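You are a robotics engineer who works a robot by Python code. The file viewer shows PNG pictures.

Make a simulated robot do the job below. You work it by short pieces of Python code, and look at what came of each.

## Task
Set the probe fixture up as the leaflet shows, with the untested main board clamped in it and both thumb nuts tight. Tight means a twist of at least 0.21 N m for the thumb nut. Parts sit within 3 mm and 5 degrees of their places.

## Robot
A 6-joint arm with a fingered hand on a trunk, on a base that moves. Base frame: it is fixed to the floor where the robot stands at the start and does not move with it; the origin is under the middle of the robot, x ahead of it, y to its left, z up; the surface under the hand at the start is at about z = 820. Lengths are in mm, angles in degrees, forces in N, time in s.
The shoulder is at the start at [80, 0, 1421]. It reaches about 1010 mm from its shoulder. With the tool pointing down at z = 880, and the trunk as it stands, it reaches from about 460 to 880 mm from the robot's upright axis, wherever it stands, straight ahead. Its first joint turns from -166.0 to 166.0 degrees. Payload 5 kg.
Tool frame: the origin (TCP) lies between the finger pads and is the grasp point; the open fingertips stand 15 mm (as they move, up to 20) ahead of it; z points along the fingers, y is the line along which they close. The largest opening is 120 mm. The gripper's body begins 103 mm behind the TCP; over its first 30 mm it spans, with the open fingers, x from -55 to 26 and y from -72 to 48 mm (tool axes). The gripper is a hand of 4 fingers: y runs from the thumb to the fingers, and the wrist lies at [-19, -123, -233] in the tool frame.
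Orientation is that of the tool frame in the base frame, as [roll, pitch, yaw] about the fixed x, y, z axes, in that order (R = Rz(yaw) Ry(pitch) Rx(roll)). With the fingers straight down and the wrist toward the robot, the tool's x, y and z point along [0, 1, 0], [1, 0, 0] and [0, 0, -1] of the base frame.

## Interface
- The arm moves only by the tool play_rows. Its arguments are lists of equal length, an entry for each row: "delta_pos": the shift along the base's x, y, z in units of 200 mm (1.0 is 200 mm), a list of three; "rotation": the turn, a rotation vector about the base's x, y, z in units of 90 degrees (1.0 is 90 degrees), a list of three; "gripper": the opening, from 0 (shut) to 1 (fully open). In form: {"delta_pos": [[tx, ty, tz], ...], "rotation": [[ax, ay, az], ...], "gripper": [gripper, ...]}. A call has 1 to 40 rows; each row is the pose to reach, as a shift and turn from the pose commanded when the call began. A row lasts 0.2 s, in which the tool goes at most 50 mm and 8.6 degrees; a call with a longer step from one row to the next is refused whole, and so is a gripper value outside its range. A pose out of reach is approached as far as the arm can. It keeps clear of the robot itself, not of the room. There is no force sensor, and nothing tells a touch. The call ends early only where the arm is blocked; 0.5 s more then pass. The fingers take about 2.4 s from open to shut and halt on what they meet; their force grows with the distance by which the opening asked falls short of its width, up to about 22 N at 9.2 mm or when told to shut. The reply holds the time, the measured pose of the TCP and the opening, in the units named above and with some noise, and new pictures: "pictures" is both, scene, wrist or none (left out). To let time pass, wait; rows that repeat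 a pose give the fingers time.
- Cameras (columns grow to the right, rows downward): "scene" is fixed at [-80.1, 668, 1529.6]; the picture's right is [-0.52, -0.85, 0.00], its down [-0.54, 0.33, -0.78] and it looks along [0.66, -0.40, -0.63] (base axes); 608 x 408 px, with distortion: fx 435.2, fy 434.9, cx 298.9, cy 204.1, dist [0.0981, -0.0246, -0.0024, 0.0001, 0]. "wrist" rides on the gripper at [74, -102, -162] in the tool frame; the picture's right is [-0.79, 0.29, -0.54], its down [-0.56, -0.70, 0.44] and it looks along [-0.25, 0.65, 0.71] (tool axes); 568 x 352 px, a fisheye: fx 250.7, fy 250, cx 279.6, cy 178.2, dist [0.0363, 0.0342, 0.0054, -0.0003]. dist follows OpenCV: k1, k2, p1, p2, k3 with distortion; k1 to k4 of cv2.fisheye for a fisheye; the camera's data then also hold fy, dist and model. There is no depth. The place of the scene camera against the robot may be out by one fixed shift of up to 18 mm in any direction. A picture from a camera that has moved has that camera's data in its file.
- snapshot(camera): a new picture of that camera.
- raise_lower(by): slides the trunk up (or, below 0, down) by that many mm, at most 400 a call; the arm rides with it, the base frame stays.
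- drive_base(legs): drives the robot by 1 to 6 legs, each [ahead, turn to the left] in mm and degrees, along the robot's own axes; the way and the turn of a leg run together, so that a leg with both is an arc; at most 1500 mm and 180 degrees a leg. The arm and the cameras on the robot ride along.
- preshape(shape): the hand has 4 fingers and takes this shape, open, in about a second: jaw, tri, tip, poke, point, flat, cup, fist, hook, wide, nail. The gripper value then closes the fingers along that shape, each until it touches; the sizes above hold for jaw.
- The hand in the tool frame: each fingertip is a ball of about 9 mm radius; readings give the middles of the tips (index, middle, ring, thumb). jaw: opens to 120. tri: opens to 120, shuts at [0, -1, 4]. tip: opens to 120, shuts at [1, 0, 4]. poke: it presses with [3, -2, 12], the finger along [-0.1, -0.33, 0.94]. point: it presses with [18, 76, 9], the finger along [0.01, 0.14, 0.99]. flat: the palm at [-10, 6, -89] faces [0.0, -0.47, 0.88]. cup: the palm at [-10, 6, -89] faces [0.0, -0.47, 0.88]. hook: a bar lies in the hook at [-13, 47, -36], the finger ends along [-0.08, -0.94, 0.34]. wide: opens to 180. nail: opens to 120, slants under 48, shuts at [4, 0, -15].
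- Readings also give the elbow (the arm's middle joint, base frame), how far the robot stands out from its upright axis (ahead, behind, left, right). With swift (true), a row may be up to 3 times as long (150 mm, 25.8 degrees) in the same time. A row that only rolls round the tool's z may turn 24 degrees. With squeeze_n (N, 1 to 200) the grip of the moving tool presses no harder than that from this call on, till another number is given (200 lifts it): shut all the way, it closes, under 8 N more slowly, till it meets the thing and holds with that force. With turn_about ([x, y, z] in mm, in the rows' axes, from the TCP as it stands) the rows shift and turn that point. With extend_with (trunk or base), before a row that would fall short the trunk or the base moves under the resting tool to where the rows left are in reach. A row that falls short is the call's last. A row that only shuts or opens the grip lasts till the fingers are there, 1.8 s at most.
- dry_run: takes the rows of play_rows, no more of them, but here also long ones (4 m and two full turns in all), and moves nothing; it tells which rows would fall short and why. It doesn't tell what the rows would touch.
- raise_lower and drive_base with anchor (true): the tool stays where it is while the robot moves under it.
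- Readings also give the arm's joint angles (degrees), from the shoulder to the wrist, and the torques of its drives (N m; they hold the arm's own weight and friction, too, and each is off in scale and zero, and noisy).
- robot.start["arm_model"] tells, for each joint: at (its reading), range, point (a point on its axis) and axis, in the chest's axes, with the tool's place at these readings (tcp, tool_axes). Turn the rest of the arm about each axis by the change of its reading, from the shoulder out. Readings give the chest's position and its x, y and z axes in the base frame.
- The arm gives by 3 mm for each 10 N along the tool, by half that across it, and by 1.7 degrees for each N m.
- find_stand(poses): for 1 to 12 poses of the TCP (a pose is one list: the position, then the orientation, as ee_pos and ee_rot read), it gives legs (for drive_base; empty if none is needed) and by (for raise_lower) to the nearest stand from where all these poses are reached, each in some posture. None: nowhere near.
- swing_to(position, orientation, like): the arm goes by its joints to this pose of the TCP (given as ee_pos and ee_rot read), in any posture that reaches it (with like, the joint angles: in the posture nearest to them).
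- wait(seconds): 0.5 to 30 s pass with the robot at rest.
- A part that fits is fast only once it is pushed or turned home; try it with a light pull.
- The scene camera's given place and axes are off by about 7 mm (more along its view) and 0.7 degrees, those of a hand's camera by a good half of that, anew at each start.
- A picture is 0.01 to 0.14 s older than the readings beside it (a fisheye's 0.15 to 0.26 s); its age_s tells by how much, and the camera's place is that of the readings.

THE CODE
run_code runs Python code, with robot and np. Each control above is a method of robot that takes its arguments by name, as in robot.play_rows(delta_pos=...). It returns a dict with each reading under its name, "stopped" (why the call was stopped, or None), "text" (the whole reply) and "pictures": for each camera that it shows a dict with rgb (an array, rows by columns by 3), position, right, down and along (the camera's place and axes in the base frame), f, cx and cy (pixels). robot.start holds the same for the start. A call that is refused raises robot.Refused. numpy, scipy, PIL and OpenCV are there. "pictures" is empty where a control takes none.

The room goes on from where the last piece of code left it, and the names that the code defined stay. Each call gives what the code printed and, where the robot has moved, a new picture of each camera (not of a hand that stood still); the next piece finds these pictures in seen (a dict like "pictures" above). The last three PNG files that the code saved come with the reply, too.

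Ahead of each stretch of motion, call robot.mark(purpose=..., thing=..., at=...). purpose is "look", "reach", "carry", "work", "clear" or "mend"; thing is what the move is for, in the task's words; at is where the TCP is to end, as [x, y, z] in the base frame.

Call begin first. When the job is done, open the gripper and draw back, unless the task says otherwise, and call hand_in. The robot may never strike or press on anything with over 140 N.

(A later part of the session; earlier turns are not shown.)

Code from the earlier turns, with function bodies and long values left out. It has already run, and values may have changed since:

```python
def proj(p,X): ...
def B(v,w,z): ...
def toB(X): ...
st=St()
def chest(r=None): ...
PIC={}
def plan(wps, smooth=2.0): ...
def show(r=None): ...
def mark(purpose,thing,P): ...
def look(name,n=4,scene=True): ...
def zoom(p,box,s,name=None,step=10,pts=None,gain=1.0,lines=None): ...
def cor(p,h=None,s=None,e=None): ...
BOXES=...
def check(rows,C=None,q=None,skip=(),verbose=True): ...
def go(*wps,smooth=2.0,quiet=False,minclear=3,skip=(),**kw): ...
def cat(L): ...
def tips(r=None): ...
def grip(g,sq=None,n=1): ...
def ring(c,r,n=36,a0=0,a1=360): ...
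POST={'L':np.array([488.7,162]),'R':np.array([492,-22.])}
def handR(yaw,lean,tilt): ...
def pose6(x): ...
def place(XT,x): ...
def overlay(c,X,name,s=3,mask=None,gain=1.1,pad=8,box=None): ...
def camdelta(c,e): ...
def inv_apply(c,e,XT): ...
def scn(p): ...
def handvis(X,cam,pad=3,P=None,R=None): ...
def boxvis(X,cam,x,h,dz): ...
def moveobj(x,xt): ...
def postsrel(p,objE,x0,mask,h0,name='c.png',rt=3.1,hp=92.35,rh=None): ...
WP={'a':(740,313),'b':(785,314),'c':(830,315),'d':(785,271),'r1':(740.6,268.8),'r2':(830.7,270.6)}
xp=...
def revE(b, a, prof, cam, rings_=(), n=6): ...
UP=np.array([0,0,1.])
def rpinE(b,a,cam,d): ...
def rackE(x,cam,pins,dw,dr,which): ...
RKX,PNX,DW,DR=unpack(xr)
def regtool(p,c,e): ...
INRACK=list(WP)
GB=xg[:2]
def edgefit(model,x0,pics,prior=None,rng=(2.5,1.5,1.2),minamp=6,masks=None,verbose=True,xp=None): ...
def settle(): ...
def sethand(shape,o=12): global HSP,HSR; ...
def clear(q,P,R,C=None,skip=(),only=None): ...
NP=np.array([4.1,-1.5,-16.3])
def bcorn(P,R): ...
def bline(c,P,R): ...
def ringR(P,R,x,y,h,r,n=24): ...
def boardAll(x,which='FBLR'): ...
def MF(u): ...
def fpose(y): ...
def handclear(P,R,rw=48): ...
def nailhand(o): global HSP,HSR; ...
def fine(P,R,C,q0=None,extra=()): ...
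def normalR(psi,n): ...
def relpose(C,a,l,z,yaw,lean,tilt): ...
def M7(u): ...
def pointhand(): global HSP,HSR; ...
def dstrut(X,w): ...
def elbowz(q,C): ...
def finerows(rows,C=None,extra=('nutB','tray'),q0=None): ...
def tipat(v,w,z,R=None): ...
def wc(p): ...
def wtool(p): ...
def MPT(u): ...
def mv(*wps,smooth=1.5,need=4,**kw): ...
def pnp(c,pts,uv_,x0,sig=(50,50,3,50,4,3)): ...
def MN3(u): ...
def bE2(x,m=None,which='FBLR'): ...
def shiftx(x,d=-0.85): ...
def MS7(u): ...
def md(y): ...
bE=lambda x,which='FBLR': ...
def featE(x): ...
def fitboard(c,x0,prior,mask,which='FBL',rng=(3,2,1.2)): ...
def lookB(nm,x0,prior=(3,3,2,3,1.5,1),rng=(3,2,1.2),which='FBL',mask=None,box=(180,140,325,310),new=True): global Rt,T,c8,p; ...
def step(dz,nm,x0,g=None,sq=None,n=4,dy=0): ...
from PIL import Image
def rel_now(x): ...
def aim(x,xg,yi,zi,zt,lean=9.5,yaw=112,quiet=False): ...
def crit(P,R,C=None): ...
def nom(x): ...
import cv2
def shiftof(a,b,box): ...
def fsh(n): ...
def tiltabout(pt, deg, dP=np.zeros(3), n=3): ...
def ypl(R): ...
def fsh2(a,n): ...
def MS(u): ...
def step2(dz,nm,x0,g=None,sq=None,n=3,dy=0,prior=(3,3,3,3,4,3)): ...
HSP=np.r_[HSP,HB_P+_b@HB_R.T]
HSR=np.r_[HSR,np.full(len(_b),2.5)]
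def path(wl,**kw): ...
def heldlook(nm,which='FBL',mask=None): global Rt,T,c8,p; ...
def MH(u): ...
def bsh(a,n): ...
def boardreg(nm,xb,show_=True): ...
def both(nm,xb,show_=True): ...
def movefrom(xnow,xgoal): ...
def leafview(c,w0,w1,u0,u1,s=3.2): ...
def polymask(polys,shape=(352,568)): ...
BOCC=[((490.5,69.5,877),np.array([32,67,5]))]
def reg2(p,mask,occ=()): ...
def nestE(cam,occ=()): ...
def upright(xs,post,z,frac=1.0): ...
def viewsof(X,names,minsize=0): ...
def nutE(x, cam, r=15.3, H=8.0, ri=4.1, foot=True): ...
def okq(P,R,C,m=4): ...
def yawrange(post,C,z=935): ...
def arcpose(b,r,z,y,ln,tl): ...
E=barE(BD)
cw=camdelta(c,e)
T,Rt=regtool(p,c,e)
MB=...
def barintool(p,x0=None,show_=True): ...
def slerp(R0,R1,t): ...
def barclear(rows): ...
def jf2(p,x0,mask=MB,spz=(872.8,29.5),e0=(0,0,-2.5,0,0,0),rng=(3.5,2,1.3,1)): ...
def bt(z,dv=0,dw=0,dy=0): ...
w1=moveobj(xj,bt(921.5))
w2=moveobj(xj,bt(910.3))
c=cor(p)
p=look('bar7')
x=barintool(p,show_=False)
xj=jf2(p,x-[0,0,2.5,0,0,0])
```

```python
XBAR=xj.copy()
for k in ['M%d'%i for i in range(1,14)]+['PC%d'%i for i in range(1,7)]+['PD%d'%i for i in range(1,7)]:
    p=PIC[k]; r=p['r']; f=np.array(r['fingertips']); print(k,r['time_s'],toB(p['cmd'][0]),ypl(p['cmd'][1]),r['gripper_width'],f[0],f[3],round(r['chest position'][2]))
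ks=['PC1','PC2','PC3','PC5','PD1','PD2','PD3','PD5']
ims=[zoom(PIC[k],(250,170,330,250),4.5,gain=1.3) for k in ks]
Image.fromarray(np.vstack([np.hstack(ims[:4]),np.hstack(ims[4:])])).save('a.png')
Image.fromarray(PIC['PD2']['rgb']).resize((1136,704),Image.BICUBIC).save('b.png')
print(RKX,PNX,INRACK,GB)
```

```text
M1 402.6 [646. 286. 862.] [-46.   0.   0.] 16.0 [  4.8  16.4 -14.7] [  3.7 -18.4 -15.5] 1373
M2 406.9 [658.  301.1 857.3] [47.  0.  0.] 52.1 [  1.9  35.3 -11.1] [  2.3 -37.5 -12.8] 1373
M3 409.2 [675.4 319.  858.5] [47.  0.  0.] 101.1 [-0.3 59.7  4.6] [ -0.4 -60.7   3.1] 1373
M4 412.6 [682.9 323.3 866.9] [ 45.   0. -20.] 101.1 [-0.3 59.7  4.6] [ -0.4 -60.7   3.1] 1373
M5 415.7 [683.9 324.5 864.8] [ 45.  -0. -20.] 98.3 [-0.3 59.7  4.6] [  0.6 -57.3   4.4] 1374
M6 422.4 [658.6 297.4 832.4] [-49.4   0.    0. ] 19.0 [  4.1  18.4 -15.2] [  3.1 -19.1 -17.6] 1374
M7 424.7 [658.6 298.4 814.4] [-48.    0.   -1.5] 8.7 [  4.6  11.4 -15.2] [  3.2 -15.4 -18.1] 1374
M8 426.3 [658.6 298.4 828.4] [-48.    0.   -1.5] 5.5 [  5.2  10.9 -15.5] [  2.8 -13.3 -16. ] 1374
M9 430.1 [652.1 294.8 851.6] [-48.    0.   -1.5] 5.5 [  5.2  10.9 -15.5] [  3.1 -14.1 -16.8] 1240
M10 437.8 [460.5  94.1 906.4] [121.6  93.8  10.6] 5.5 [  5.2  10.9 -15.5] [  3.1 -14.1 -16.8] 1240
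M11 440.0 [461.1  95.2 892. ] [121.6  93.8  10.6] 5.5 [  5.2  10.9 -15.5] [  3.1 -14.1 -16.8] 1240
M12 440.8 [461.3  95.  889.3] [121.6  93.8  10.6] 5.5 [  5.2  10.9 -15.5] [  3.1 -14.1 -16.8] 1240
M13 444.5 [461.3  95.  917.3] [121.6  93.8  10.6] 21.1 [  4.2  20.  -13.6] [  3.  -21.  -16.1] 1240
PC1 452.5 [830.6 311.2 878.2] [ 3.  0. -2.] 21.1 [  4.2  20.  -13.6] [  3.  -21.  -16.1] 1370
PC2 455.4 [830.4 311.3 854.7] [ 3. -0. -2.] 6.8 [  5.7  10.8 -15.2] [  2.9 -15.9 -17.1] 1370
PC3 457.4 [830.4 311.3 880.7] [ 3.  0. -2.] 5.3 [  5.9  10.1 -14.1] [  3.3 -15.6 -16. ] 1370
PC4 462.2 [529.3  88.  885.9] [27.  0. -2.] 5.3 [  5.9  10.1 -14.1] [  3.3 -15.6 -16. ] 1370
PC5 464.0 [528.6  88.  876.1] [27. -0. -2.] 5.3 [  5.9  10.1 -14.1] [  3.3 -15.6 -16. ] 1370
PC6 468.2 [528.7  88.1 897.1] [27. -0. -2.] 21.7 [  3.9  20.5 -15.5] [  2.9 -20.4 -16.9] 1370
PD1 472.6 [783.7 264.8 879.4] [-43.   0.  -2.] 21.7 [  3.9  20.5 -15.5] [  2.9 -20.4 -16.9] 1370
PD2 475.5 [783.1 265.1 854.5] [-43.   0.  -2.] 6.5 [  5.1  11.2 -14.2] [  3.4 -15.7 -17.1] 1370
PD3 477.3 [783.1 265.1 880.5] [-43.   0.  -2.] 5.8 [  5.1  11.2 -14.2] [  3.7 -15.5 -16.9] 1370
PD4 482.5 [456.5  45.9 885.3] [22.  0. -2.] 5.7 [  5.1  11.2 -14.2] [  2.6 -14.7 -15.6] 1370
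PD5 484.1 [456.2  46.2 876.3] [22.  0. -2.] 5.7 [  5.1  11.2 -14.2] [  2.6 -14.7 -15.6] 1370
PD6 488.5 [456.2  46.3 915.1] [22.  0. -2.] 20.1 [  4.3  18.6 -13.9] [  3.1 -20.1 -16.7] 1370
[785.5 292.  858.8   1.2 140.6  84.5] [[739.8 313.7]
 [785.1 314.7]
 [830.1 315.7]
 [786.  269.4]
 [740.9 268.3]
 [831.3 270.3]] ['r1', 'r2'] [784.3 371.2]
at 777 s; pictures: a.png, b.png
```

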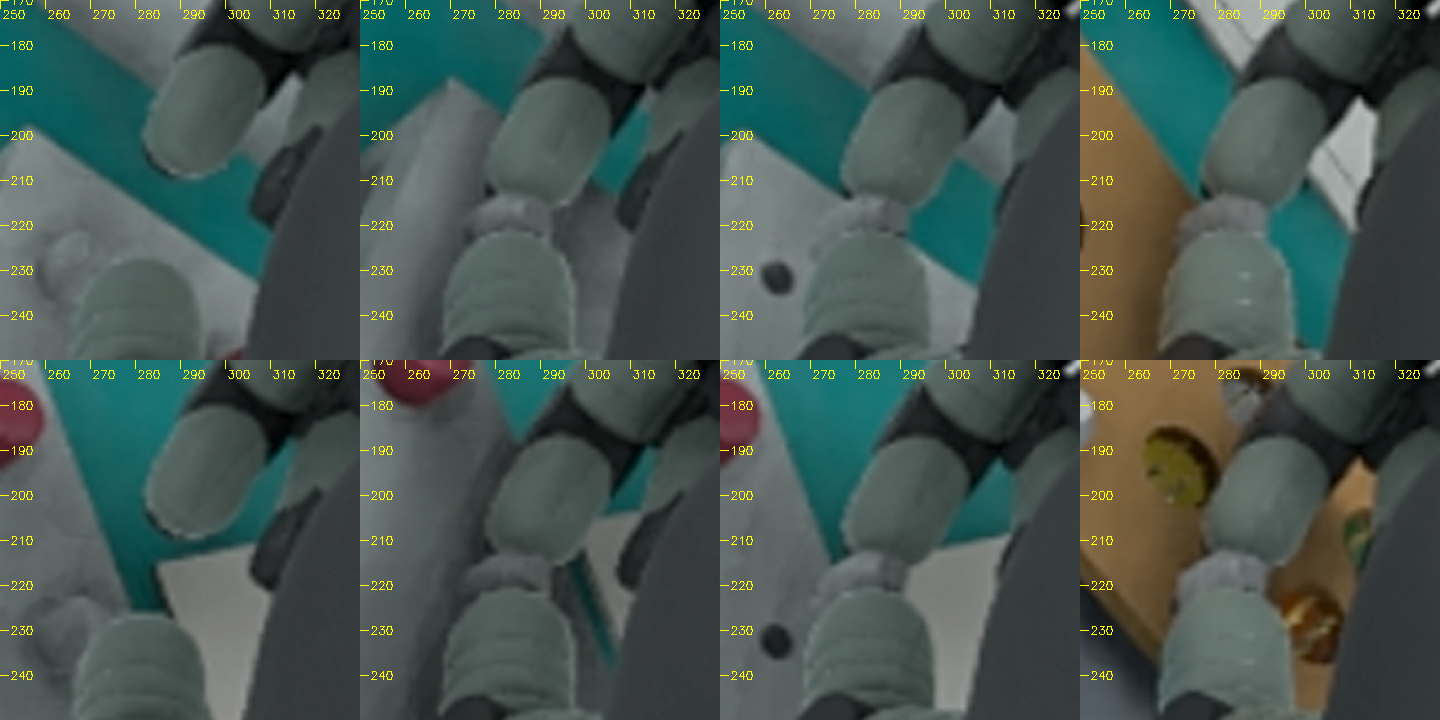

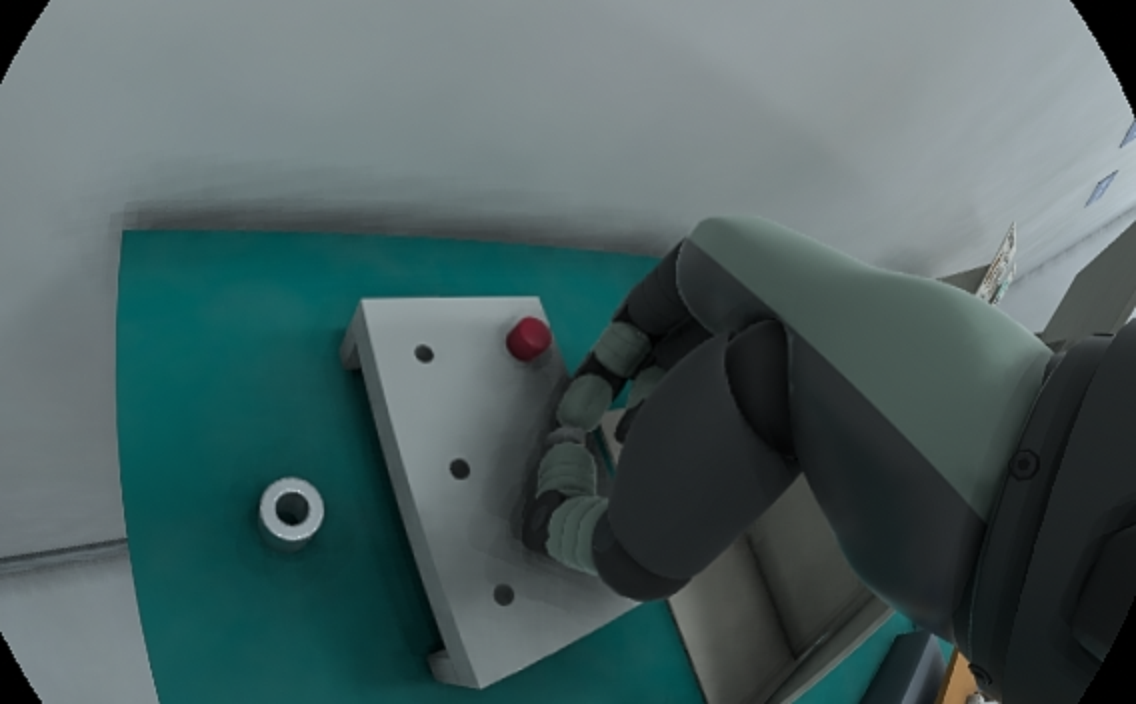

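```python
BOXES['barF']=([474,-37,902],[507,177,911.3])
Pb_,Rb_=pose6([XBAR[0]+.3,XBAR[1],911.1,-89.0,0,0]); HL=toB(Pb_-56.4*Rb_[:,0]); HR=toB(Pb_+56.4*Rb_[:,0]); print(HL,HR)
sethand('nail',25); C=chest(); C[2,3]=1367
for nm,X,yaws in (('r1',[*PNX[4],858.8],(-60,-45,-30,-15,0,15)),('r2',[*PNX[5],858.8],(-60,-45,-30,-15,0,15)),('HL',HL,(-30,-15,0,15,30)),('HR',HR,(-30,-15,0,15,30))):
    for y in yaws:
        R=handR(y,0,-2); out=[]
        for dz in (0,50):
            P=B(*X)+[0,0,10+dz]-R@NP; qs=[q for q in okq(P,R,C) if q[5]<0]
            if not qs: out.append(None); continue
            cl=clear(qs[0],P,R,C,skip=('rack','pin4' if nm=='r1' else 'pin5','barF','table'))
            out.append((qs[0].round().astype(int).tolist(),{k:v for k,v in cl.items() if v[0]<18}))
        print(nm,y,out)
```

```text
[489.4 126.3 911.1] [491.3  13.6 911.1]
r1 -60 [([33, 49, 0, 40, -39, -83, 84], {'leaf': (5.4, 34)}), ([33, 48, 0, 50, -38, -90, 78], {'leaf': (2.6, 34)})]
r1 -45 [([34, 41, 0, 54, -35, -79, 66], {'leaf': (6.0, 34)}), ([34, 42, 0, 62, -35, -85, 62], {'leaf': (-2.8, 34)})]
r1 -30 [([37, 37, 0, 63, -29, -73, 49], {'leaf': (11.1, 34)}), ([37, 38, 0, 69, -28, -80, 46], {'leaf': (-4.4, 34)})]
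r1 -15 [([40, 34, 0, 68, -20, -68, 31], {'leaf': (6.4, 36)}), ([39, 35, 0, 74, -19, -75, 29], {'leaf': (-0.3, 34)})]
r1 0 [([43, 33, 0, 69, -8, -64, 12], {'leaf': (-1.7, 36)}), ([43, 34, 0, 76, -7, -72, 11], {'leaf': (2.9, 36)})]
r1 15 [([46, 34, 0, 68, 5, -63, -8], {'leaf': (-4.9, 36)}), ([46, 35, 0, 74, 5, -71, -7], {'leaf': (-6.2, 36)})]
r2 -60 [None, None]
r2 -45 [None, None]
r2 -30 [None, ([39, 58, 0, 30, -30, -62, 54], {})]
r2 -15 [([41, 55, 0, 26, -23, -48, 38], {}), ([41, 53, 0, 41, -20, -59, 33], {})]
r2 0 [([44, 53, 0, 31, -9, -46, 14], {'leaf': (-2.6, 38)}), ([44, 51, 0, 44, -7, -56, 12], {'leaf': (-0.2, 38)})]
r2 15 [([47, 56, 0, 26, 7, -43, -12], {'leaf': (-20.5, 38)}), ([47, 53, 0, 40, 6, -55, -10], {'leaf': (-23.0, 38)})]
HL -30 [([47, 1, 0, 126, -22, -94, 29], {'postL': (16.4, 19), 'spL': (13.3, 19)}), ([47, 5, 0, 131, -23, -102, 25], {})]
HL -15 [([53, -1, 0, 128, -10, -89, 13], {'spL': (17.3, 19)}), ([53, 4, 0, 132, -10, -98, 11], {})]
HL 0 [([59, 0, 0, 127, 3, -88, -4], {}), ([59, 4, 0, 132, 3, -97, -3], {})]
HL 15 [([64, 2, 0, 125, 15, -90, -20], {}), ([64, 6, 0, 130, 15, -99, -17], {})]
HL 30 [([68, 5, 0, 121, 26, -95, -34], {'postL': (17.4, 20), 'spL': (14.9, 20)}), ([68, 9, 0, 126, 26, -103, -30], {})]
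HR -30 [([66, 2, 0, 125, -11, -89, 14], {'postR': (11.2, 29), 'spR': (13.9, 20)}), ([66, 6, 0, 130, -11, -98, 13], {})]
HR -15 [([72, 2, 0, 125, 2, -88, -2], {'postR': (14.8, 29)}), ([72, 6, 0, 130, 2, -97, -2], {})]
HR 0 [([77, 4, 0, 123, 14, -90, -18], {}), ([77, 8, 0, 127, 14, -98, -16], {})]
HR 15 [([81, 7, 0, 119, 25, -94, -33], {'spR': (17.7, 19)}), ([81, 11, 0, 124, 25, -102, -29], {})]
HR 30 [([83, 10, 0, 114, 33, -100, -46], {'postR': (17.3, 19), 'spR': (13.7, 19)}), ([83, 14, 0, 118, 34, -107, -41], {})]
at 777 s; pictures: none, as the robot has not moved
```

```python
print(np.c_[HSP,HSR])
for nm,X,yaws in (('r1',[*PNX[4],858.8],(-45,-35,-25,-15)),('r2',[*PNX[5],858.8],(-20,-15,-10,-5))):
  for lean in (0,4,8):
    for y in yaws:
        R=handR(y,lean,-2); out=[]
        for dz in (0,25,45,90):
            P=B(*X)+[0,0,10+dz]-R@NP; qs=[q for q in okq(P,R,C) if q[5]<0]
            if not qs: out.append(None); continue
            cl=clear(qs[0],P,R,C,skip=('rack','pin4' if nm=='r1' else 'pin5','barF','table'))
            out.append(({k:v for k,v in cl.items() if v[0]<25},round(qs[0][3])))
        print(nm,lean,y,out)
```

```text
[[   4.   -21.5  -15.    10. ]
 [   4.    21.5  -15.    10. ]
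 [   3.   -41.5  -24.    12. ]
 [   3.    39.5  -25.    10.5]
 [   1.   -45.5  -55.    15.5]
 [   2.    49.5  -45.    12. ]
 [  -2.   -33.   -78.    18. ]
 [   0.    41.   -70.    13. ]
 [ -12.    -4.   -56.    11. ]
 [ -33.    -8.   -65.    10. ]
 [ -14.    22.   -48.    12. ]
 [ -36.    20.   -55.    12. ]
 [ -14.    42.   -68.    12. ]
 [ -36.    40.   -72.    12. ]
 [   2.    18.  -105.    26. ]
 [ -32.    18.  -108.    26. ]
 [   0.   -25.  -112.    24. ]
 [ -30.   -25.  -125.    28. ]
 [ -19.   -60.  -150.    38. ]
 [ -19.   -82.  -178.    42. ]
 [  74.  -102.  -162.    12. ]
 [  82.  -116.  -177.    22. ]
 [  50.  -100.  -170.    12. ]
 [  25.   -90.  -170.    12. ]]
r1 0 -45 [({'leaf': (6.0, 34)}, 54), ({'leaf': (-0.9, 34)}, 58), ({'leaf': (-2.8, 34)}, 61), ({'leaf': (-4.6, 32)}, 66)]
r1 0 -35 [({'leaf': (9.0, 34)}, 60), ({'leaf': (0.2, 34)}, 64), ({'leaf': (-4.0, 34)}, 67), ({'leaf': (-1.7, 34)}, 71)]
r1 0 -25 [({'leaf': (12.9, 36)}, 65), ({'leaf': (3.5, 34)}, 68), ({'leaf': (-2.6, 34)}, 71), ({'leaf': (-4.6, 34)}, 75)]
r1 0 -15 [({'leaf': (6.4, 36)}, 68), ({'leaf': (8.0, 36)}, 71), ({'leaf': (1.2, 34)}, 73), ({'leaf': (-4.8, 34)}, 78)]
r1 4 -45 [({'leaf': (11.3, 34)}, 49), ({'leaf': (4.4, 34)}, 53), ({'leaf': (1.9, 34)}, 56), ({'leaf': (-1.9, 32)}, 62)]
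r1 4 -35 [({'leaf': (14.0, 34)}, 56), ({'leaf': (5.8, 34)}, 60), ({'leaf': (1.7, 34)}, 63), ({'leaf': (2.3, 34)}, 68)]
r1 4 -25 [({'leaf': (17.8, 34)}, 62), ({'leaf': (8.7, 34)}, 65), ({'leaf': (3.3, 34)}, 68), ({'leaf': (1.0, 34)}, 73)]
r1 4 -15 [({'leaf': (13.8, 36)}, 66), ({'leaf': (12.8, 34)}, 69), ({'leaf': (6.5, 34)}, 71), ({'leaf': (1.5, 34)}, 76)]
r1 8 -45 [({'leaf': (16.9, 34)}, 42), ({'leaf': (10.0, 34)}, 47), ({'leaf': (7.0, 34)}, 51), ({'leaf': (1.2, 32)}, 57)]
r1 8 -35 [({'leaf': (19.5, 34)}, 51), ({'leaf': (11.7, 34)}, 56), ({'leaf': (7.6, 34)}, 59), ({'leaf': (6.9, 34)}, 64)]
r1 8 -25 [({'leaf': (22.9, 34)}, 58), ({'leaf': (14.4, 34)}, 62), ({'leaf': (9.4, 34)}, 65), ({'leaf': (6.8, 34)}, 70)]
r1 8 -15 [({'leaf': (21.2, 36)}, 63), ({'leaf': (18.0, 34)}, 67), ({'leaf': (12.4, 34)}, 69), ({'leaf': (8.0, 34)}, 74)]
r2 0 -20 [({}, 21), ({}, 32), ({}, 37), ({'leaf': (19.9, 36)}, 45)]
r2 0 -15 [({'leaf': (20.3, 38)}, 26), ({'leaf': (20.4, 38)}, 35), ({'leaf': (19.6, 37)}, 40), ({'leaf': (18.5, 36)}, 47)]
r2 0 -10 [({'leaf': (12.5, 38)}, 29), ({'leaf': (12.7, 38)}, 37), ({'leaf': (14.1, 37)}, 41), ({'leaf': (12.8, 37)}, 49)]
r2 0 -5 [({'leaf': (4.9, 38)}, 31), ({'leaf': (4.9, 38)}, 38), ({'leaf': (6.7, 38)}, 42), ({'leaf': (7.2, 37)}, 50)]
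r2 4 -20 [None, ({}, 24), ({}, 31), ({}, 41)]
r2 4 -15 [None, ({}, 30), ({}, 35), ({'leaf': (24.8, 36)}, 44)]
r2 4 -10 [({'leaf': (23.5, 38)}, 23), ({'leaf': (23.5, 38)}, 33), ({'leaf': (23.1, 37)}, 38), ({'leaf': (22.0, 37)}, 46)]
r2 4 -5 [({'leaf': (15.9, 38)}, 27), ({'leaf': (16.0, 38)}, 36), ({'leaf': (17.4, 38)}, 40), ({'leaf': (16.5, 37)}, 48)]
r2 8 -20 [None, None, ({}, 21), ({}, 35)]
r2 8 -15 [None, ({}, 20), ({}, 29), ({}, 40)]
r2 8 -10 [None, ({}, 28), ({}, 34), ({}, 43)]
r2 8 -5 [({}, 21), ({}, 32), ({}, 37), ({}, 46)]
at 777 s; pictures: none, as the robot has not moved
```

```python
sethand('jaw',50)
go(dict(P=st.P+B(0,0,30),v=20),dict(P=st.P+B(8,35,62),v=35),skip=('barF',))
RP=handR(-16,8,-2); offr=B(1.5,-1.9,-2.8)
Pg=B(*PNX[4],858.8+10.3)-RP@NP-offr
mark('reach','red pressure pin',Pg)
st.r=robot.preshape(shape='nail'); st.g=1; show()
sethand('nail',120); check(plan([dict(P=B(560,250,965),R=slerp(st.R,RP,.5),g=0.55)]))
sethand('nail',40)
wps=[dict(P=B(570,265,960),R=slerp(st.R,RP,.5),g=0.55),dict(P=Pg+B(-30,25,45),R=RP,g=0.21),dict(P=Pg+B(0,0,20),v=18)]
go(*wps)
settle(); tips(); sethand('nail',25)
p=look('rp1'); Image.fromarray(p['rgb']).resize((1136,704),Image.BICUBIC).save('b.png')
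```

```text
rows 5 ik err 0 joint margin 23.2 max dq 3.1 q end [ 63.6   2.2   0.  123.8  10.3 -89.6  -7.7] 
  near: {'nest': (27.0, 28, 0), 'wpBR': (13.3, 28, 0), 'wpFL': (15.4, 19, 0), 'wpBL': (13.4, 20, 0), 'wpFR': (20.7, 19, 0), 'board': (19.6, 28, 0)}
t 778.0 bench [499.1 110.2 975.3] err [-0.4  0.   0.9] [-0.1  0.1 -0. ] w 49.8 q [63.6, 2.2, 0.0, 123.9, 10.3, -89.9, -7.7] stopped None
t 778.9 bench [499.1 110.  975.4] err [-0.3 -0.1  1. ] [-0.1  0.   0.1] w 114.4 q [63.7, 2.2, 0.0, 123.9, 10.4, -89.8, -7.7] stopped None
rows 6 ik err 0 joint margin 23.5 max dq 7.4 q end [ 36.8  10.9   0.  111.2 -16.  -87.5  18.7] 
  near: {}
rows 13 ik err 0 joint margin 23.6 max dq 11.3 q end [ 36.7  36.8   0.   54.  -29.3 -62.9  37.4] 
  near: {'leaf': (18.7, 34, 11), 'rack': (19.7, 19, 12), 'pin4': (17.4, 19, 12)}
t 782.0 bench [740.8 262.7 877. ] err [ 1.2 -0.9  0.6] [0.2 0.3 0.3] w 26.7 q [36.9, 36.8, 0.0, 54.2, -28.7, -62.9, 36.7] stopped None
tips [  3.9  21.8 -13.6] [  2.3 -22.6 -16.1] mid [  3.1  -0.4 -14.9] gap 26.5 width 25.2
at 783 s; pictures: scene, wrist, b.png
```

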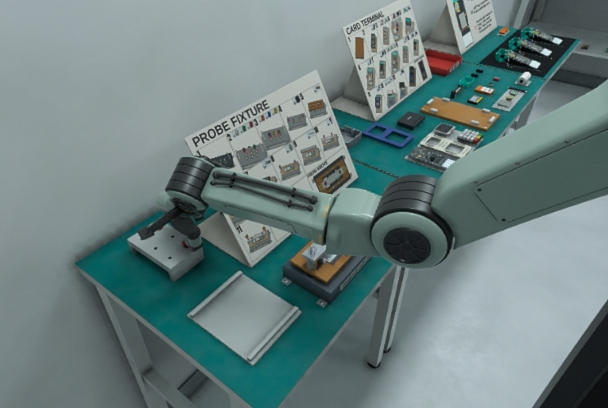

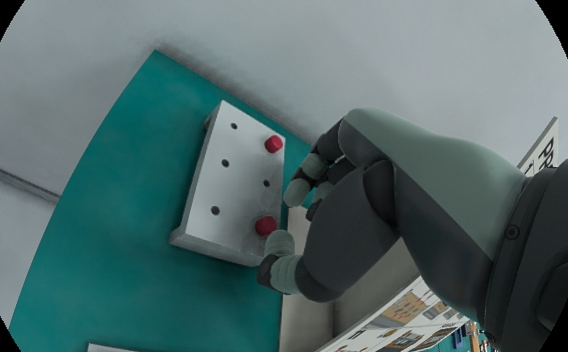

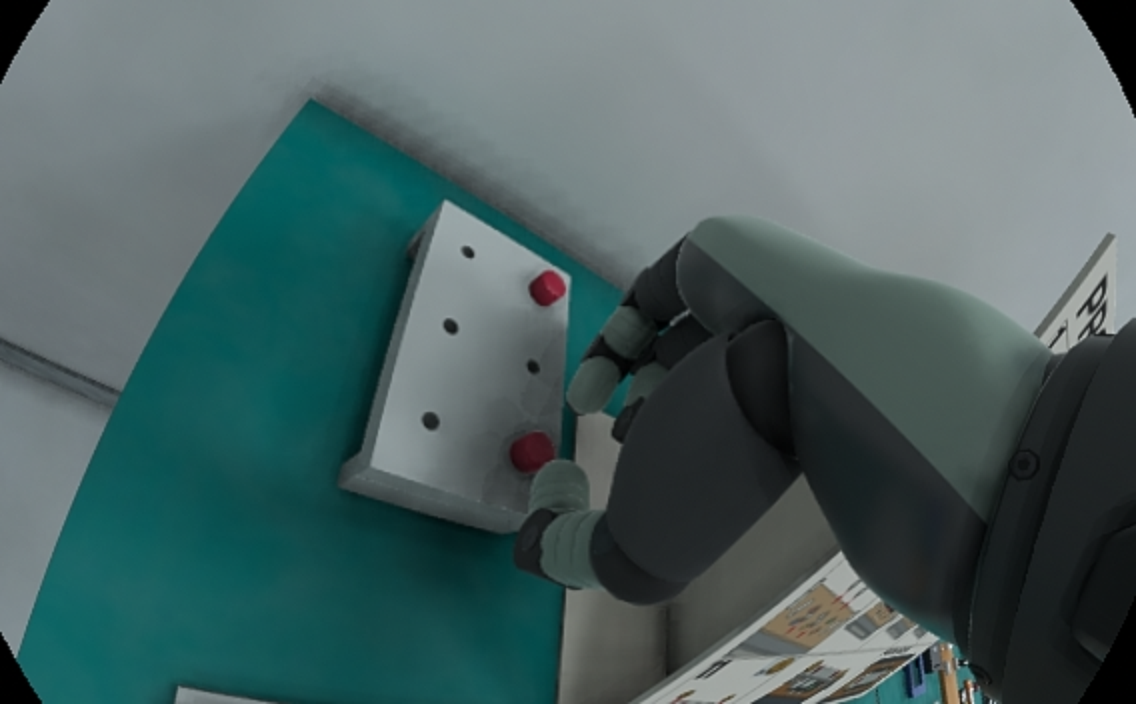

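```python
GB=None
MR=polymask([[(340,115),(305,150),(283,190),(284,208),(302,212),(304,245),(296,245),(290,230),(275,228),(263,240),(256,262),(255,285),(290,297),(320,304),(395,235),(430,275),(480,320),(500,352),(568,352),(568,160),(520,170),(400,115),(360,105)]])
def rackreg2(p,which,mask=MR,e0=(0,0,-2,0,0,0),name='a.png'):
    c=cor(p); cam=c['position']
    X,T=rackE(RKX,cam,PNX,DW,DR,which)
    XT=cat([(X,T)]+[ring(B(*PNX[i],858.8),3.2,16) for i in range(6) if WP[i] not in which])
    e=edgefit(lambda e:[inv_apply(c,e,XT)],np.array(e0,float),[c],[2,2,2,.12,.12,.12],rng=(3,2,1.2,.8),masks=[mask],minamp=3)
    overlay(camdelta(c,e),XT[0],name,6,mask,gain=1.3)
    T,Rt=regtool(p,c,e); print('tcp registered',toB(T),'minus cmd',toB(T-p['cmd'][0])); return T,Rt,camdelta(c,e)
T,Rt,cw=rackreg2(p,['r1','r2'])
xp=edgefit(lambda x:[rpinE(B(x[0],x[1],858.8),UP,cw['position'],DR)],PNX[4],[cw],[2,2],rng=(1.5,1),masks=[MR])
print('pinch centre over pin',toB(T+Rt@NP)-[*xp,858.8])
```

```text
Traceback (most recent call last):
  File "code465", line 10, in <module>
    T,Rt,cw=rackreg2(p,['r1','r2'])
            ~~~~~~~~^^^^^^^^^^^^^^^
  File "code465", line 6, in rackreg2
    XT=cat([(X,T)]+[ring(B(*PNX[i],858.8),3.2,16) for i in range(6) if WP[i] not in which])
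                                                                       ~~^^^
KeyError: 0
at 783 s; pictures: none, as the robot has not moved
```

```python
def rackreg2(p,which,mask=MR,e0=(0,0,-2,0,0,0),name='a.png'):
    c=cor(p); cam=c['position']
    X,T=rackE(RKX,cam,PNX,DW,DR,which)
    XT=cat([(X,T)]+[ring(B(*PNX[i],858.8),3.2,16) for i,k in enumerate(WP) if k not in which])
    e=edgefit(lambda e:[inv_apply(c,e,XT)],np.array(e0,float),[c],[2,2,2,.12,.12,.12],rng=(3,2,1.2,.8),masks=[mask],minamp=3)
    overlay(camdelta(c,e),XT[0],name,6,mask,gain=1.3)
    T,Rt=regtool(p,c,e); print('tcp registered',toB(T),'minus cmd',toB(T-p['cmd'][0])); return T,Rt,camdelta(c,e)
T,Rt,cw=rackreg2(p,['r1','r2'])
xp=edgefit(lambda x:[rpinE(B(x[0],x[1],858.8),UP,cw['position'],DR)],PNX[4],[cw],[2,2],rng=(1.5,1),masks=[MR])
print('pinch centre over pin',toB(T+Rt@NP)-[*xp,858.8])
```

```text
fit [0.42, 1.9, -1.74, -0.11, 0.07, -0.1] n [229] mad px 0.16
tcp registered [740.6 261.5 874.1] minus cmd [ 1.  -2.  -2.3]
fit [740.76, 268.27] n [26] mad px 0.1
pinch centre over pin [-0.3 -0.1 30.8]
at 783 s; pictures: a.png
```

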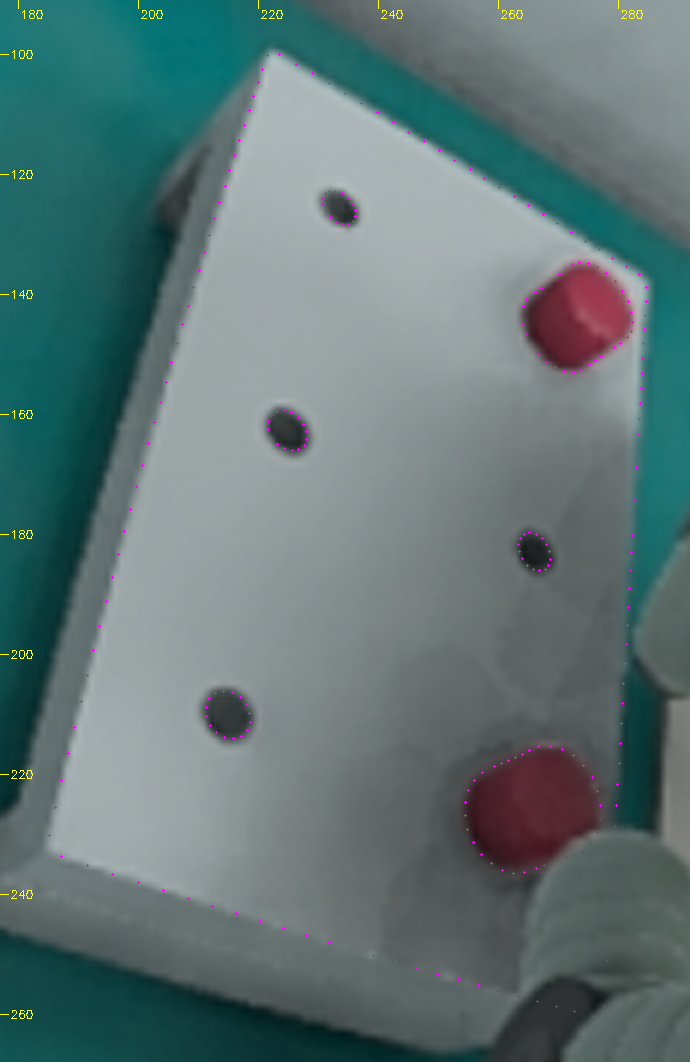

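```python
d=B(*xp,858.8+10.0)-(T+Rt@NP)
go(dict(P=st.P+d,v=8),skip=('rack','pin4'),smooth=1.5)
grip(0,sq=5); tips()
p=look('rp2'); 
Image.fromarray(zoom(p,(240,180,320,260),9,gain=1.4)).save('a.png')
```

```text
rows 5 ik err 0 joint margin 47.3 max dq 1.6 q end [ 36.7  37.5   0.   49.3 -30.4 -59.4  39.7] 
  near: {'leaf': (19.4, 34, 0), 'pin5': (34.7, 24, 4)}
t 783.8 bench [740.5 261.6 856.6] err [ 0.6 -2.1  1. ] [0.2 0.2 0.3] w 25.2 q [36.9, 37.5, 0.0, 49.5, -29.8, -59.4, 39.0] stopped None
t 785.3 bench [739.7 262.6 854.9] err [-0.2 -1.  -0.7] [0.2 0.2 0.3] w 12.4 q [36.9, 37.5, 0.0, 49.4, -29.9, -59.2, 39.1] stopped None
tips [  4.5  12.5 -14.9] [  2.6 -17.8 -16.5] mid [  3.5  -2.7 -15.7] gap 12.4 width 12.4
at 785 s; pictures: scene, wrist, a.png
```

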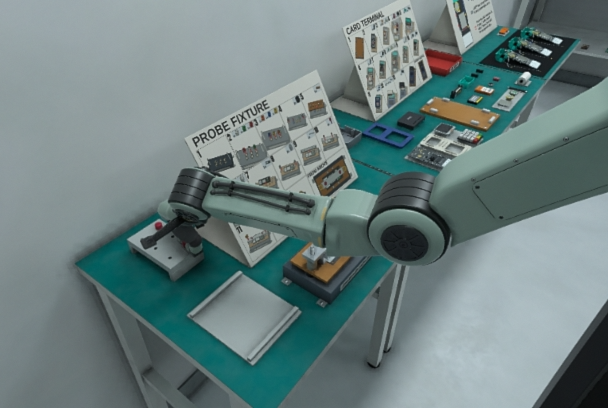

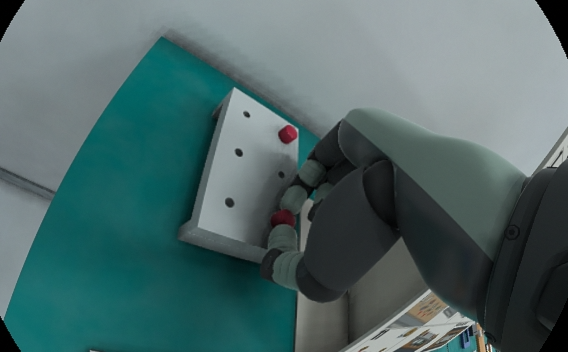

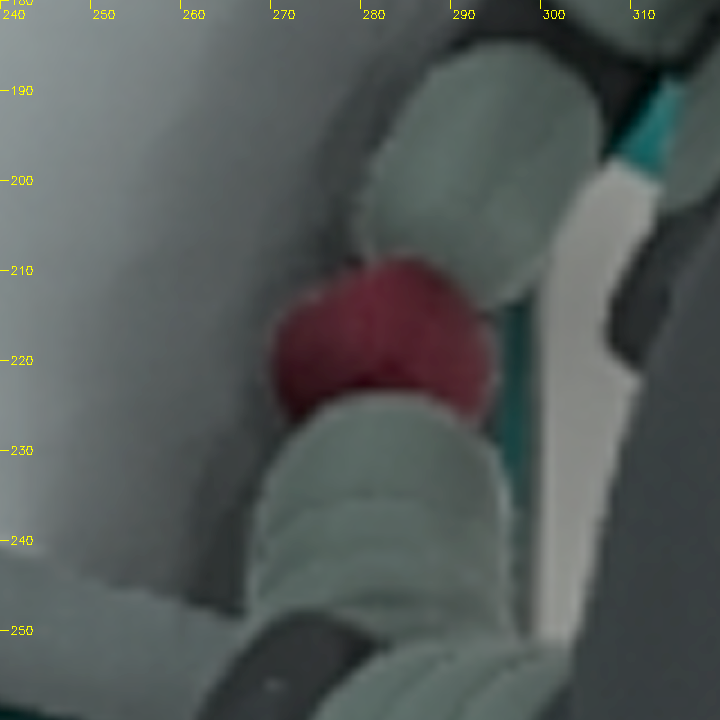

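```python
mark('carry','red pressure pin',B(*HR)+[0,0,10]-RP@NP)
go(dict(P=st.P+B(0,0,44),v=8),skip=('rack','pin4'),smooth=1.5); tips()
p=look('rp3'); 
Image.fromarray(zoom(p,(225,190,315,280),9,gain=1.4)).save('a.png')
Image.fromarray(zoom(p['scene'],(160,205,220,265),12,gain=1.4)).save('b.png')
```

```text
rows 7 ik err 0 joint margin 48.0 max dq 1.7 q end [ 36.7  36.6   0.   58.4 -28.4 -66.5  35.2] 
  near: {'leaf': (13.1, 34, 6)}
t 787.3 bench [740.2 261.9 898.8] err [ 0.3 -1.7 -0.8] [0.2 0.1 0.4] w 10.8 q [36.9, 36.5, 0.0, 58.6, -27.8, -66.5, 34.6] stopped None
tips [  5.2  12.6 -15. ] [  2.6 -17.8 -16.5] mid [  3.9  -2.6 -15.8] gap 12.5 width 10.8
at 787 s; pictures: scene, wrist, a.png, b.png
```

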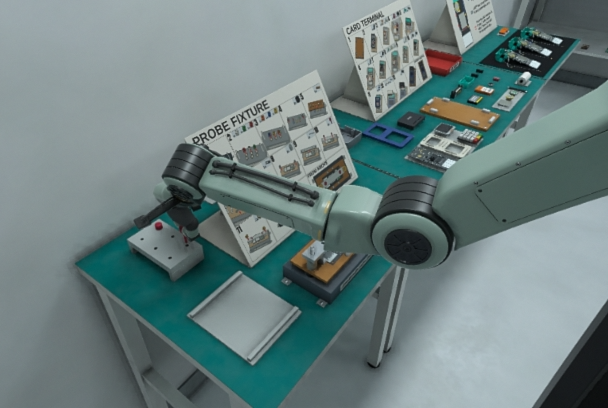

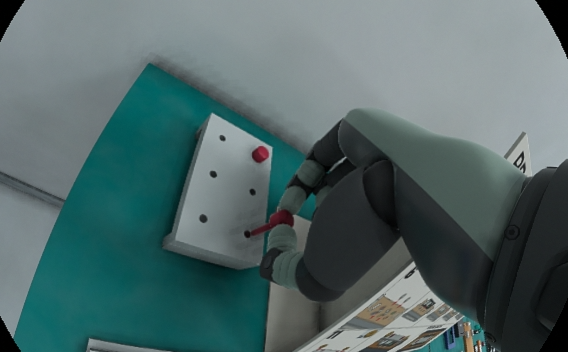

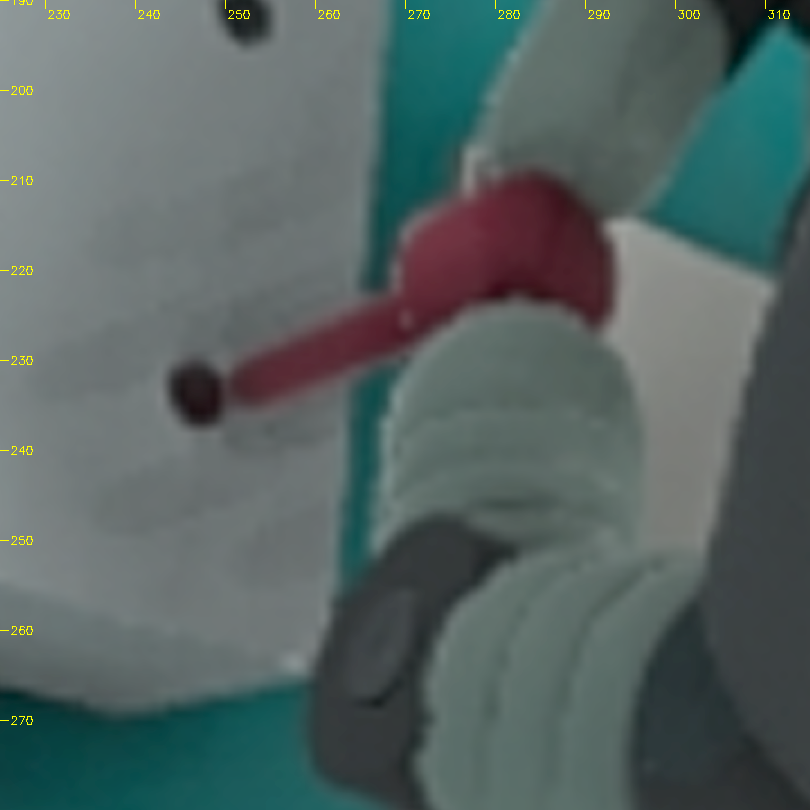

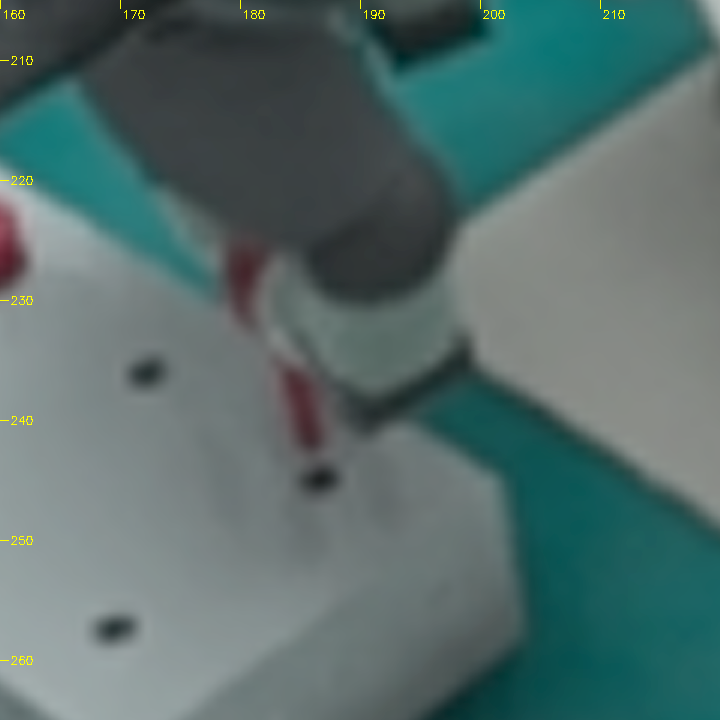

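```python
MRH=polymask([[(340,115),(305,150),(285,185),(277,207),(290,212),(300,214),(304,245),(296,245),(294,228),(283,222),(272,225),(266,236),(264,250),(257,262),(257,280),(290,297),(320,304),(395,235),(430,275),(480,320),(500,352),(568,352),(568,160),(520,170),(400,115),(360,105)]])
def axis_(tv,tw):
    a=B(np.tan(np.radians(tv)),np.tan(np.radians(tw)),1); return a/np.linalg.norm(a)
def redE(x,cam,SL,rs,head=True,h0=0):
    # x: tip v,w,z, tilts
    t=B(*x[:3]); a=axis_(x[3],x[4]); b=t+SL*a
    L=[revE(t,a,[(max(1.2,h0),rs),(SL-9,rs)],cam,[(0.3,rs-.2,-75,75,12)] if h0==0 else [],n=22)]
    if head: L.append(revE(b,a,[(0,DR[0]),(DR[1],DR[0])],cam,[(0,DR[0],-85,85,18),(DR[1],DR[0],95,265,18)],n=7))
    return cat(L)
T,Rt,cw=rackreg2(p,['r2'],mask=lambda u:MRH(u)&~((u[:,0]>249)&(u[:,1]>205)&(u[:,1]<240)),name=None)
s=scn(p); XT=cat([ring(B(*PNX[i],858.8),3.3,16) for i in (0,1,4)]+[tuple(a[40:105] for a in rackE(RKX,s['position'],PNX,DW,DR,[]))])
es=edgefit(lambda e:[inv_apply(s,e,XT)],np.zeros(6),[s],[1.5,1.5,1.5,.02,.02,.02],rng=(1.3,1),masks=[lambda u:u[:,1]>233],minamp=4); cs=camdelta(s,es)
MSr=lambda u:(u[:,1]>236.5)&(u[:,1]<243.2)
y=edgefit(lambda y:[redE(y,cw['position'],y[5],y[6]),redE(y,cs['position'],y[5],y[6],False)],[741,267.5,868.5,0,0,34,2.8],[cw,cs],[2,2,3,4,4,3,.4],rng=(2,1.3,1),masks=[MRH,MSr],minamp=4)
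def redshow(cw,cs,y,masks=(MRH,None),hole=None,hs=(30,14),h0=0):
    ims=[]
    for c,h,m in zip((cw,cs),hs,masks):
        U=proj(c,redE(y,c['position'],RSL,RRS,h0=h0)[0]); u=((U.min(0)+U.max(0))/2).round(); s_=700//(2*h)
        im=zoom(c,(u[0]-h,u[1]-h,u[0]+h,u[1]+h),s_,gain=1.4,lines=[] if hole is None else [(proj(c,ring(B(*hole),3.2,30,0,359.9)[0]),(255,255,0))]); ok=m(U) if m else np.ones(len(U),bool)
        for q_,o in zip(U,ok): cv2.circle(im,(int((q_[0]-u[0]+h)*s_),int((q_[1]-u[1]+h)*s_)),2 if o else 1,(0,255,255) if o else (120,120,120),-1)
        ims.append(np.pad(im,((0,700-im.shape[0]),(0,0),(0,0))))
    Image.fromarray(np.hstack(ims)).save('c.png')
RSL,RRS=y[5],y[6]; redshow(cw,cs,y,(MRH,MSr),[*PNX[4],858.8])
print('head bottom in tool',Rt.T@(B(*y[:3])+RSL*axis_(*y[3:5])-T),'axis',Rt.T@axis_(*y[3:5]))
```

```text
fit [0.04, 1.5, -2.71, -0.06, 0.09, -0.09] n [221] mad px 0.18
tcp registered [740.7 261.9 897.2] minus cmd [ 0.7 -1.8 -2.4]
fit [0.29, -0.18, -0.06, -0.0, 0.0, -0.0] n [69] mad px 0.12
fit [738.52, 269.82, 870.05, -0.71, 3.02, 35.48, 2.29] n [74, 40] mad px 0.13
head bottom in tool [ 7.5 -4.9 -9.6] axis [-0.1  0.  -1. ]
at 787 s; pictures: c.png
```

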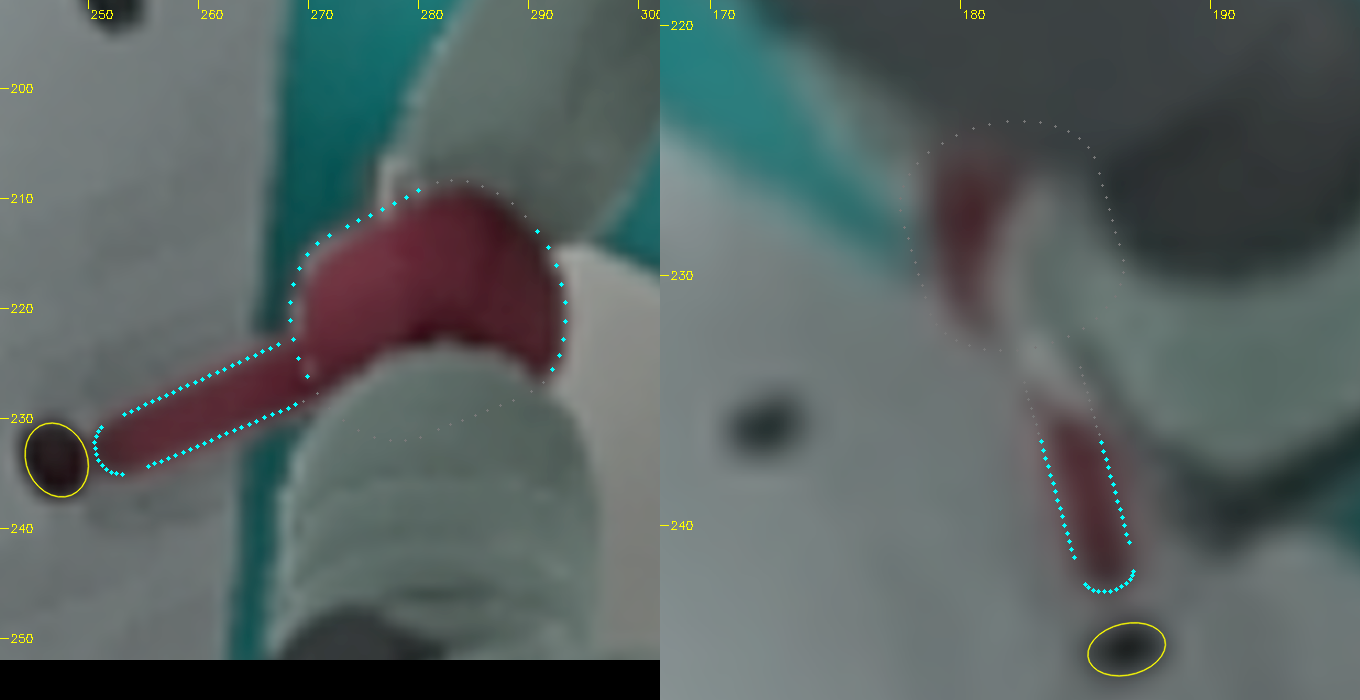

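```python
def fitred(cw,cs,T,Rt,y0,hprior,hs=(.8,.6,.8),tprior=(0,0,2.5),masks=(MRH,None),freeSL=None,h0=0,scenehead=True):
    # y: head bottom in tool (3), tilts (2), SL
    def tox(y):
        a=axis_(y[3],y[4]); return np.r_[toB(T+Rt@y[:3]-y[5]*a),y[3],y[4]]
    cams=[cw]+([cs] if cs is not None else [])
    y=edgefit(lambda y:[redE(tox(y),c['position'],y[5],RRS,head=(i==0 or scenehead),h0=h0) for i,c in enumerate(cams)],y0,cams,[*hs,tprior[2],tprior[2],freeSL or 0.05],rng=(2,1.3,1),masks=list(masks)[:len(cams)],minamp=4,xp=np.r_[hprior,tprior[:2],y0[5]])
    return y,tox(y)
RRS=2.4
HB=np.array([5.3,-2.6,-6.5])
y,xt=fitred(cw,cs,T,Rt,np.r_[HB,0,0,34],HB,tprior=(0,0,1.2),masks=(MRH,MSr),freeSL=3,scenehead=False); print(xt)
RSL=y[5]; redshow(cw,cs,xt,(MRH,MSr),[*PNX[4],858.8])
TIPt=Rt.T@(B(*xt[:3])-T); AXt=Rt.T@axis_(*xt[3:5]); print(TIPt,AXt)
RQ=handR(18,8,-2); Ph=B(*HR)+[0,0,5]-RQ@TIPt-B(1.0,-0.5,-2.2)
wps=[dict(P=st.P+B(-25,25,15),v=25),dict(P=B(610,275,965),R=slerp(st.R,RQ,0.3)),dict(P=B(520,130,980),R=slerp(st.R,RQ,0.8)),dict(P=Ph+B(3,12,22),R=RQ),dict(P=Ph,v=12)]
rows=plan(wps); check(rows,skip=('pin4',)); print([ (toB(P+R@TIPt).round().tolist()) for P,R,g in rows])
check(plan([dict(P=Ph-B(0,0,39),R=RQ,n=1,v=1000,w=1000)],smooth=0.05)[-1:],skip=('pin4',))
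```

```text
fit [6.43, -3.1, -7.02, 1.56, 0.08, 33.1] n [77, 41] mad px 0.19
[738.6 269.8 870.1   1.6   0.1]
[10.7 -5.  25.8] [-0.1  0.1 -1. ]
rows 16 ik err 0 joint margin 24.1 max dq 11.3 q end [ 77.7   2.5   0.  117.7  19.9 -85.4 -39.9] 
  near: {'leaf': (15.2, 34, 0), 'postR': (31.1, 19, 15)}
[[734.0, 275.0, 875.0], [722.0, 286.0, 882.0], [698.0, 292.0, 894.0], [665.0, 290.0, 910.0], [629.0, 284.0, 927.0], [600.0, 266.0, 938.0], [577.0, 235.0, 943.0], [556.0, 201.0, 946.0], [533.0, 166.0, 950.0], [516.0, 130.0, 951.0], [506.0, 92.0, 948.0], [499.0, 54.0, 943.0], [494.0, 29.0, 937.0], [492.0, 19.0, 928.0], [491.0, 15.0, 921.0], [490.0, 14.0, 918.0]]
rows 1 ik err 0 joint margin 34.0 max dq 0 q end [ 77.7   0.6   0.  113.   20.2 -79.1 -42.2] 
  near: {'postR': (21.0, 19, 0), 'stopR': (26.2, 19, 0), 'wpBR': (31.8, 20, 0), 'board': (29.0, 19, 0), 'spR': (17.2, 19, 0), 'barF': (-1.3, 19, 0)}
at 787 s; pictures: c.png
```

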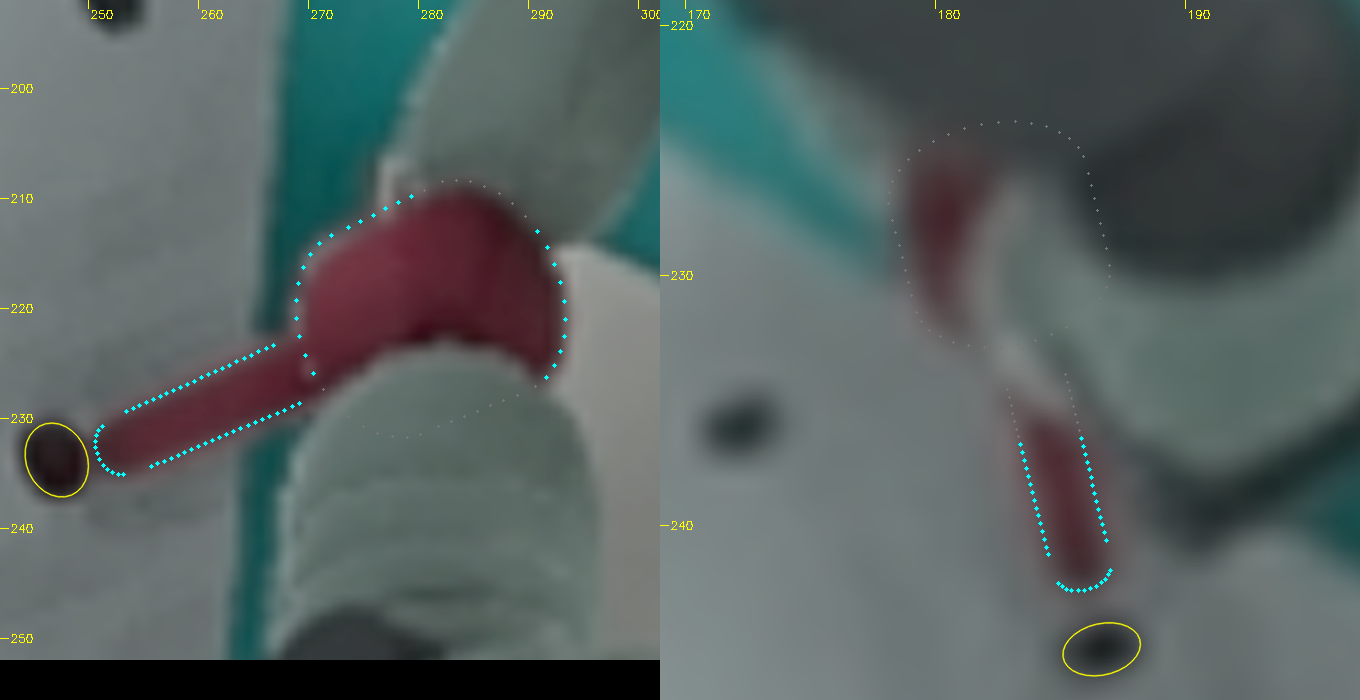

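```python
go(*wps,skip=('pin4',)); del BOXES['pin4']
settle(); tips()
p=look('rp4')
XB_=[XBAR[0]+.3,XBAR[1],911.1,-89.0,0,0]
def barreg(p,mask,name='a.png',e0=(0,0,-2,0,0,0),drop=()):
    out=[]
    for j,c in enumerate([cor(p),scn(p)]):
        cam=c['position']; X,T=nestE(cam,BOCC); v=boxvis(X,cam,XB_,[107.5,17.2,5.5],-4); Xb,Tb=place(E,XB_)
        vb=np.ones(len(Xb),bool)
        for h in drop: vb&=np.linalg.norm(Xb-B(*h),axis=1)>12
        X,T=cat([(X[v],T[v]),(Xb[vb],Tb[vb])])
        if j==1: ok=handvis(X,cam,P=p['cmd'][0],R=p['cmd'][1]); X,T=X[ok],T[ok]
        XT=(X,T)
        if j==0:
            e=edgefit(lambda e:[inv_apply(c,e,XT)],np.array(e0,float),[c],[3,3,3,.15,.15,.15],rng=(4,2.5,1.3,1),masks=[mask],minamp=4,verbose=False); cw=camdelta(c,e); Tt,Rt=regtool(p,c,e)
            if name: overlay(cw,X,name,4,mask,gain=1.2)
        else:
            es=edgefit(lambda e:[inv_apply(c,e,XT)],np.zeros(6),[c],[.6,.6,.6,.02,.02,.02],rng=(1.3,1),masks=[None],minamp=4,verbose=False); cs=camdelta(c,es)
    print('ew',e.round(2),'es',es[:3].round(2),'tool-cmd',toB(Tt-p['cmd'][0]).round(2)); return cw,cs,Tt,Rt
MRP=lambda u:MRH(u)&~((u[:,0]>249)&(u[:,0]<300)&(u[:,1]>205)&(u[:,1]<238))
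cw,cs,T,Rt=barreg(p,MRP)
y,xt=fitred(cw,cs,T,Rt,np.r_[6.4,-3.1,-7,1.5,0,RSL],HB,tprior=(0,0,2.5),masks=(MRH,lambda u:np.ones(len(u),bool)),freeSL=1.5,scenehead=False); print(xt,'tip-hole',xt[:3]-HR)
redshow(cw,cs,xt,(MRH,None),HR)
```

```text
rows 16 ik err 0 joint margin 24.1 max dq 11.3 q end [ 77.7   2.5   0.  117.7  19.9 -85.4 -39.9] 
  near: {'leaf': (15.2, 34, 0), 'postR': (31.1, 19, 15)}
t 790.9 bench [495.6   6.8 945.4] err [-0.7 -1.9 -0. ] [-0.2  0.5 -0.3] w 10.8 q [77.6, 2.7, 0.0, 117.8, 19.4, -85.8, -39.5] stopped None
tips [  5.2  12.6 -15. ] [  2.6 -17.8 -16.5] mid [  3.9  -2.6 -15.8] gap 12.5 width 10.8
ew [ 0.9  0.3 -2.8 -0.1  0.3  0.1] es [ 0.2  0.4 -0.4] tool-cmd [ 0.9 -1.7 -2.1]
fit [5.79, -2.83, -6.36, 2.37, -0.05, 33.46] n [78, 56] mad px 0.13
[491.   12.3 915.4   2.4  -0.1] tip-hole [-0.3 -1.2  4.3]
at 791 s; pictures: scene, wrist, a.png, c.png
```

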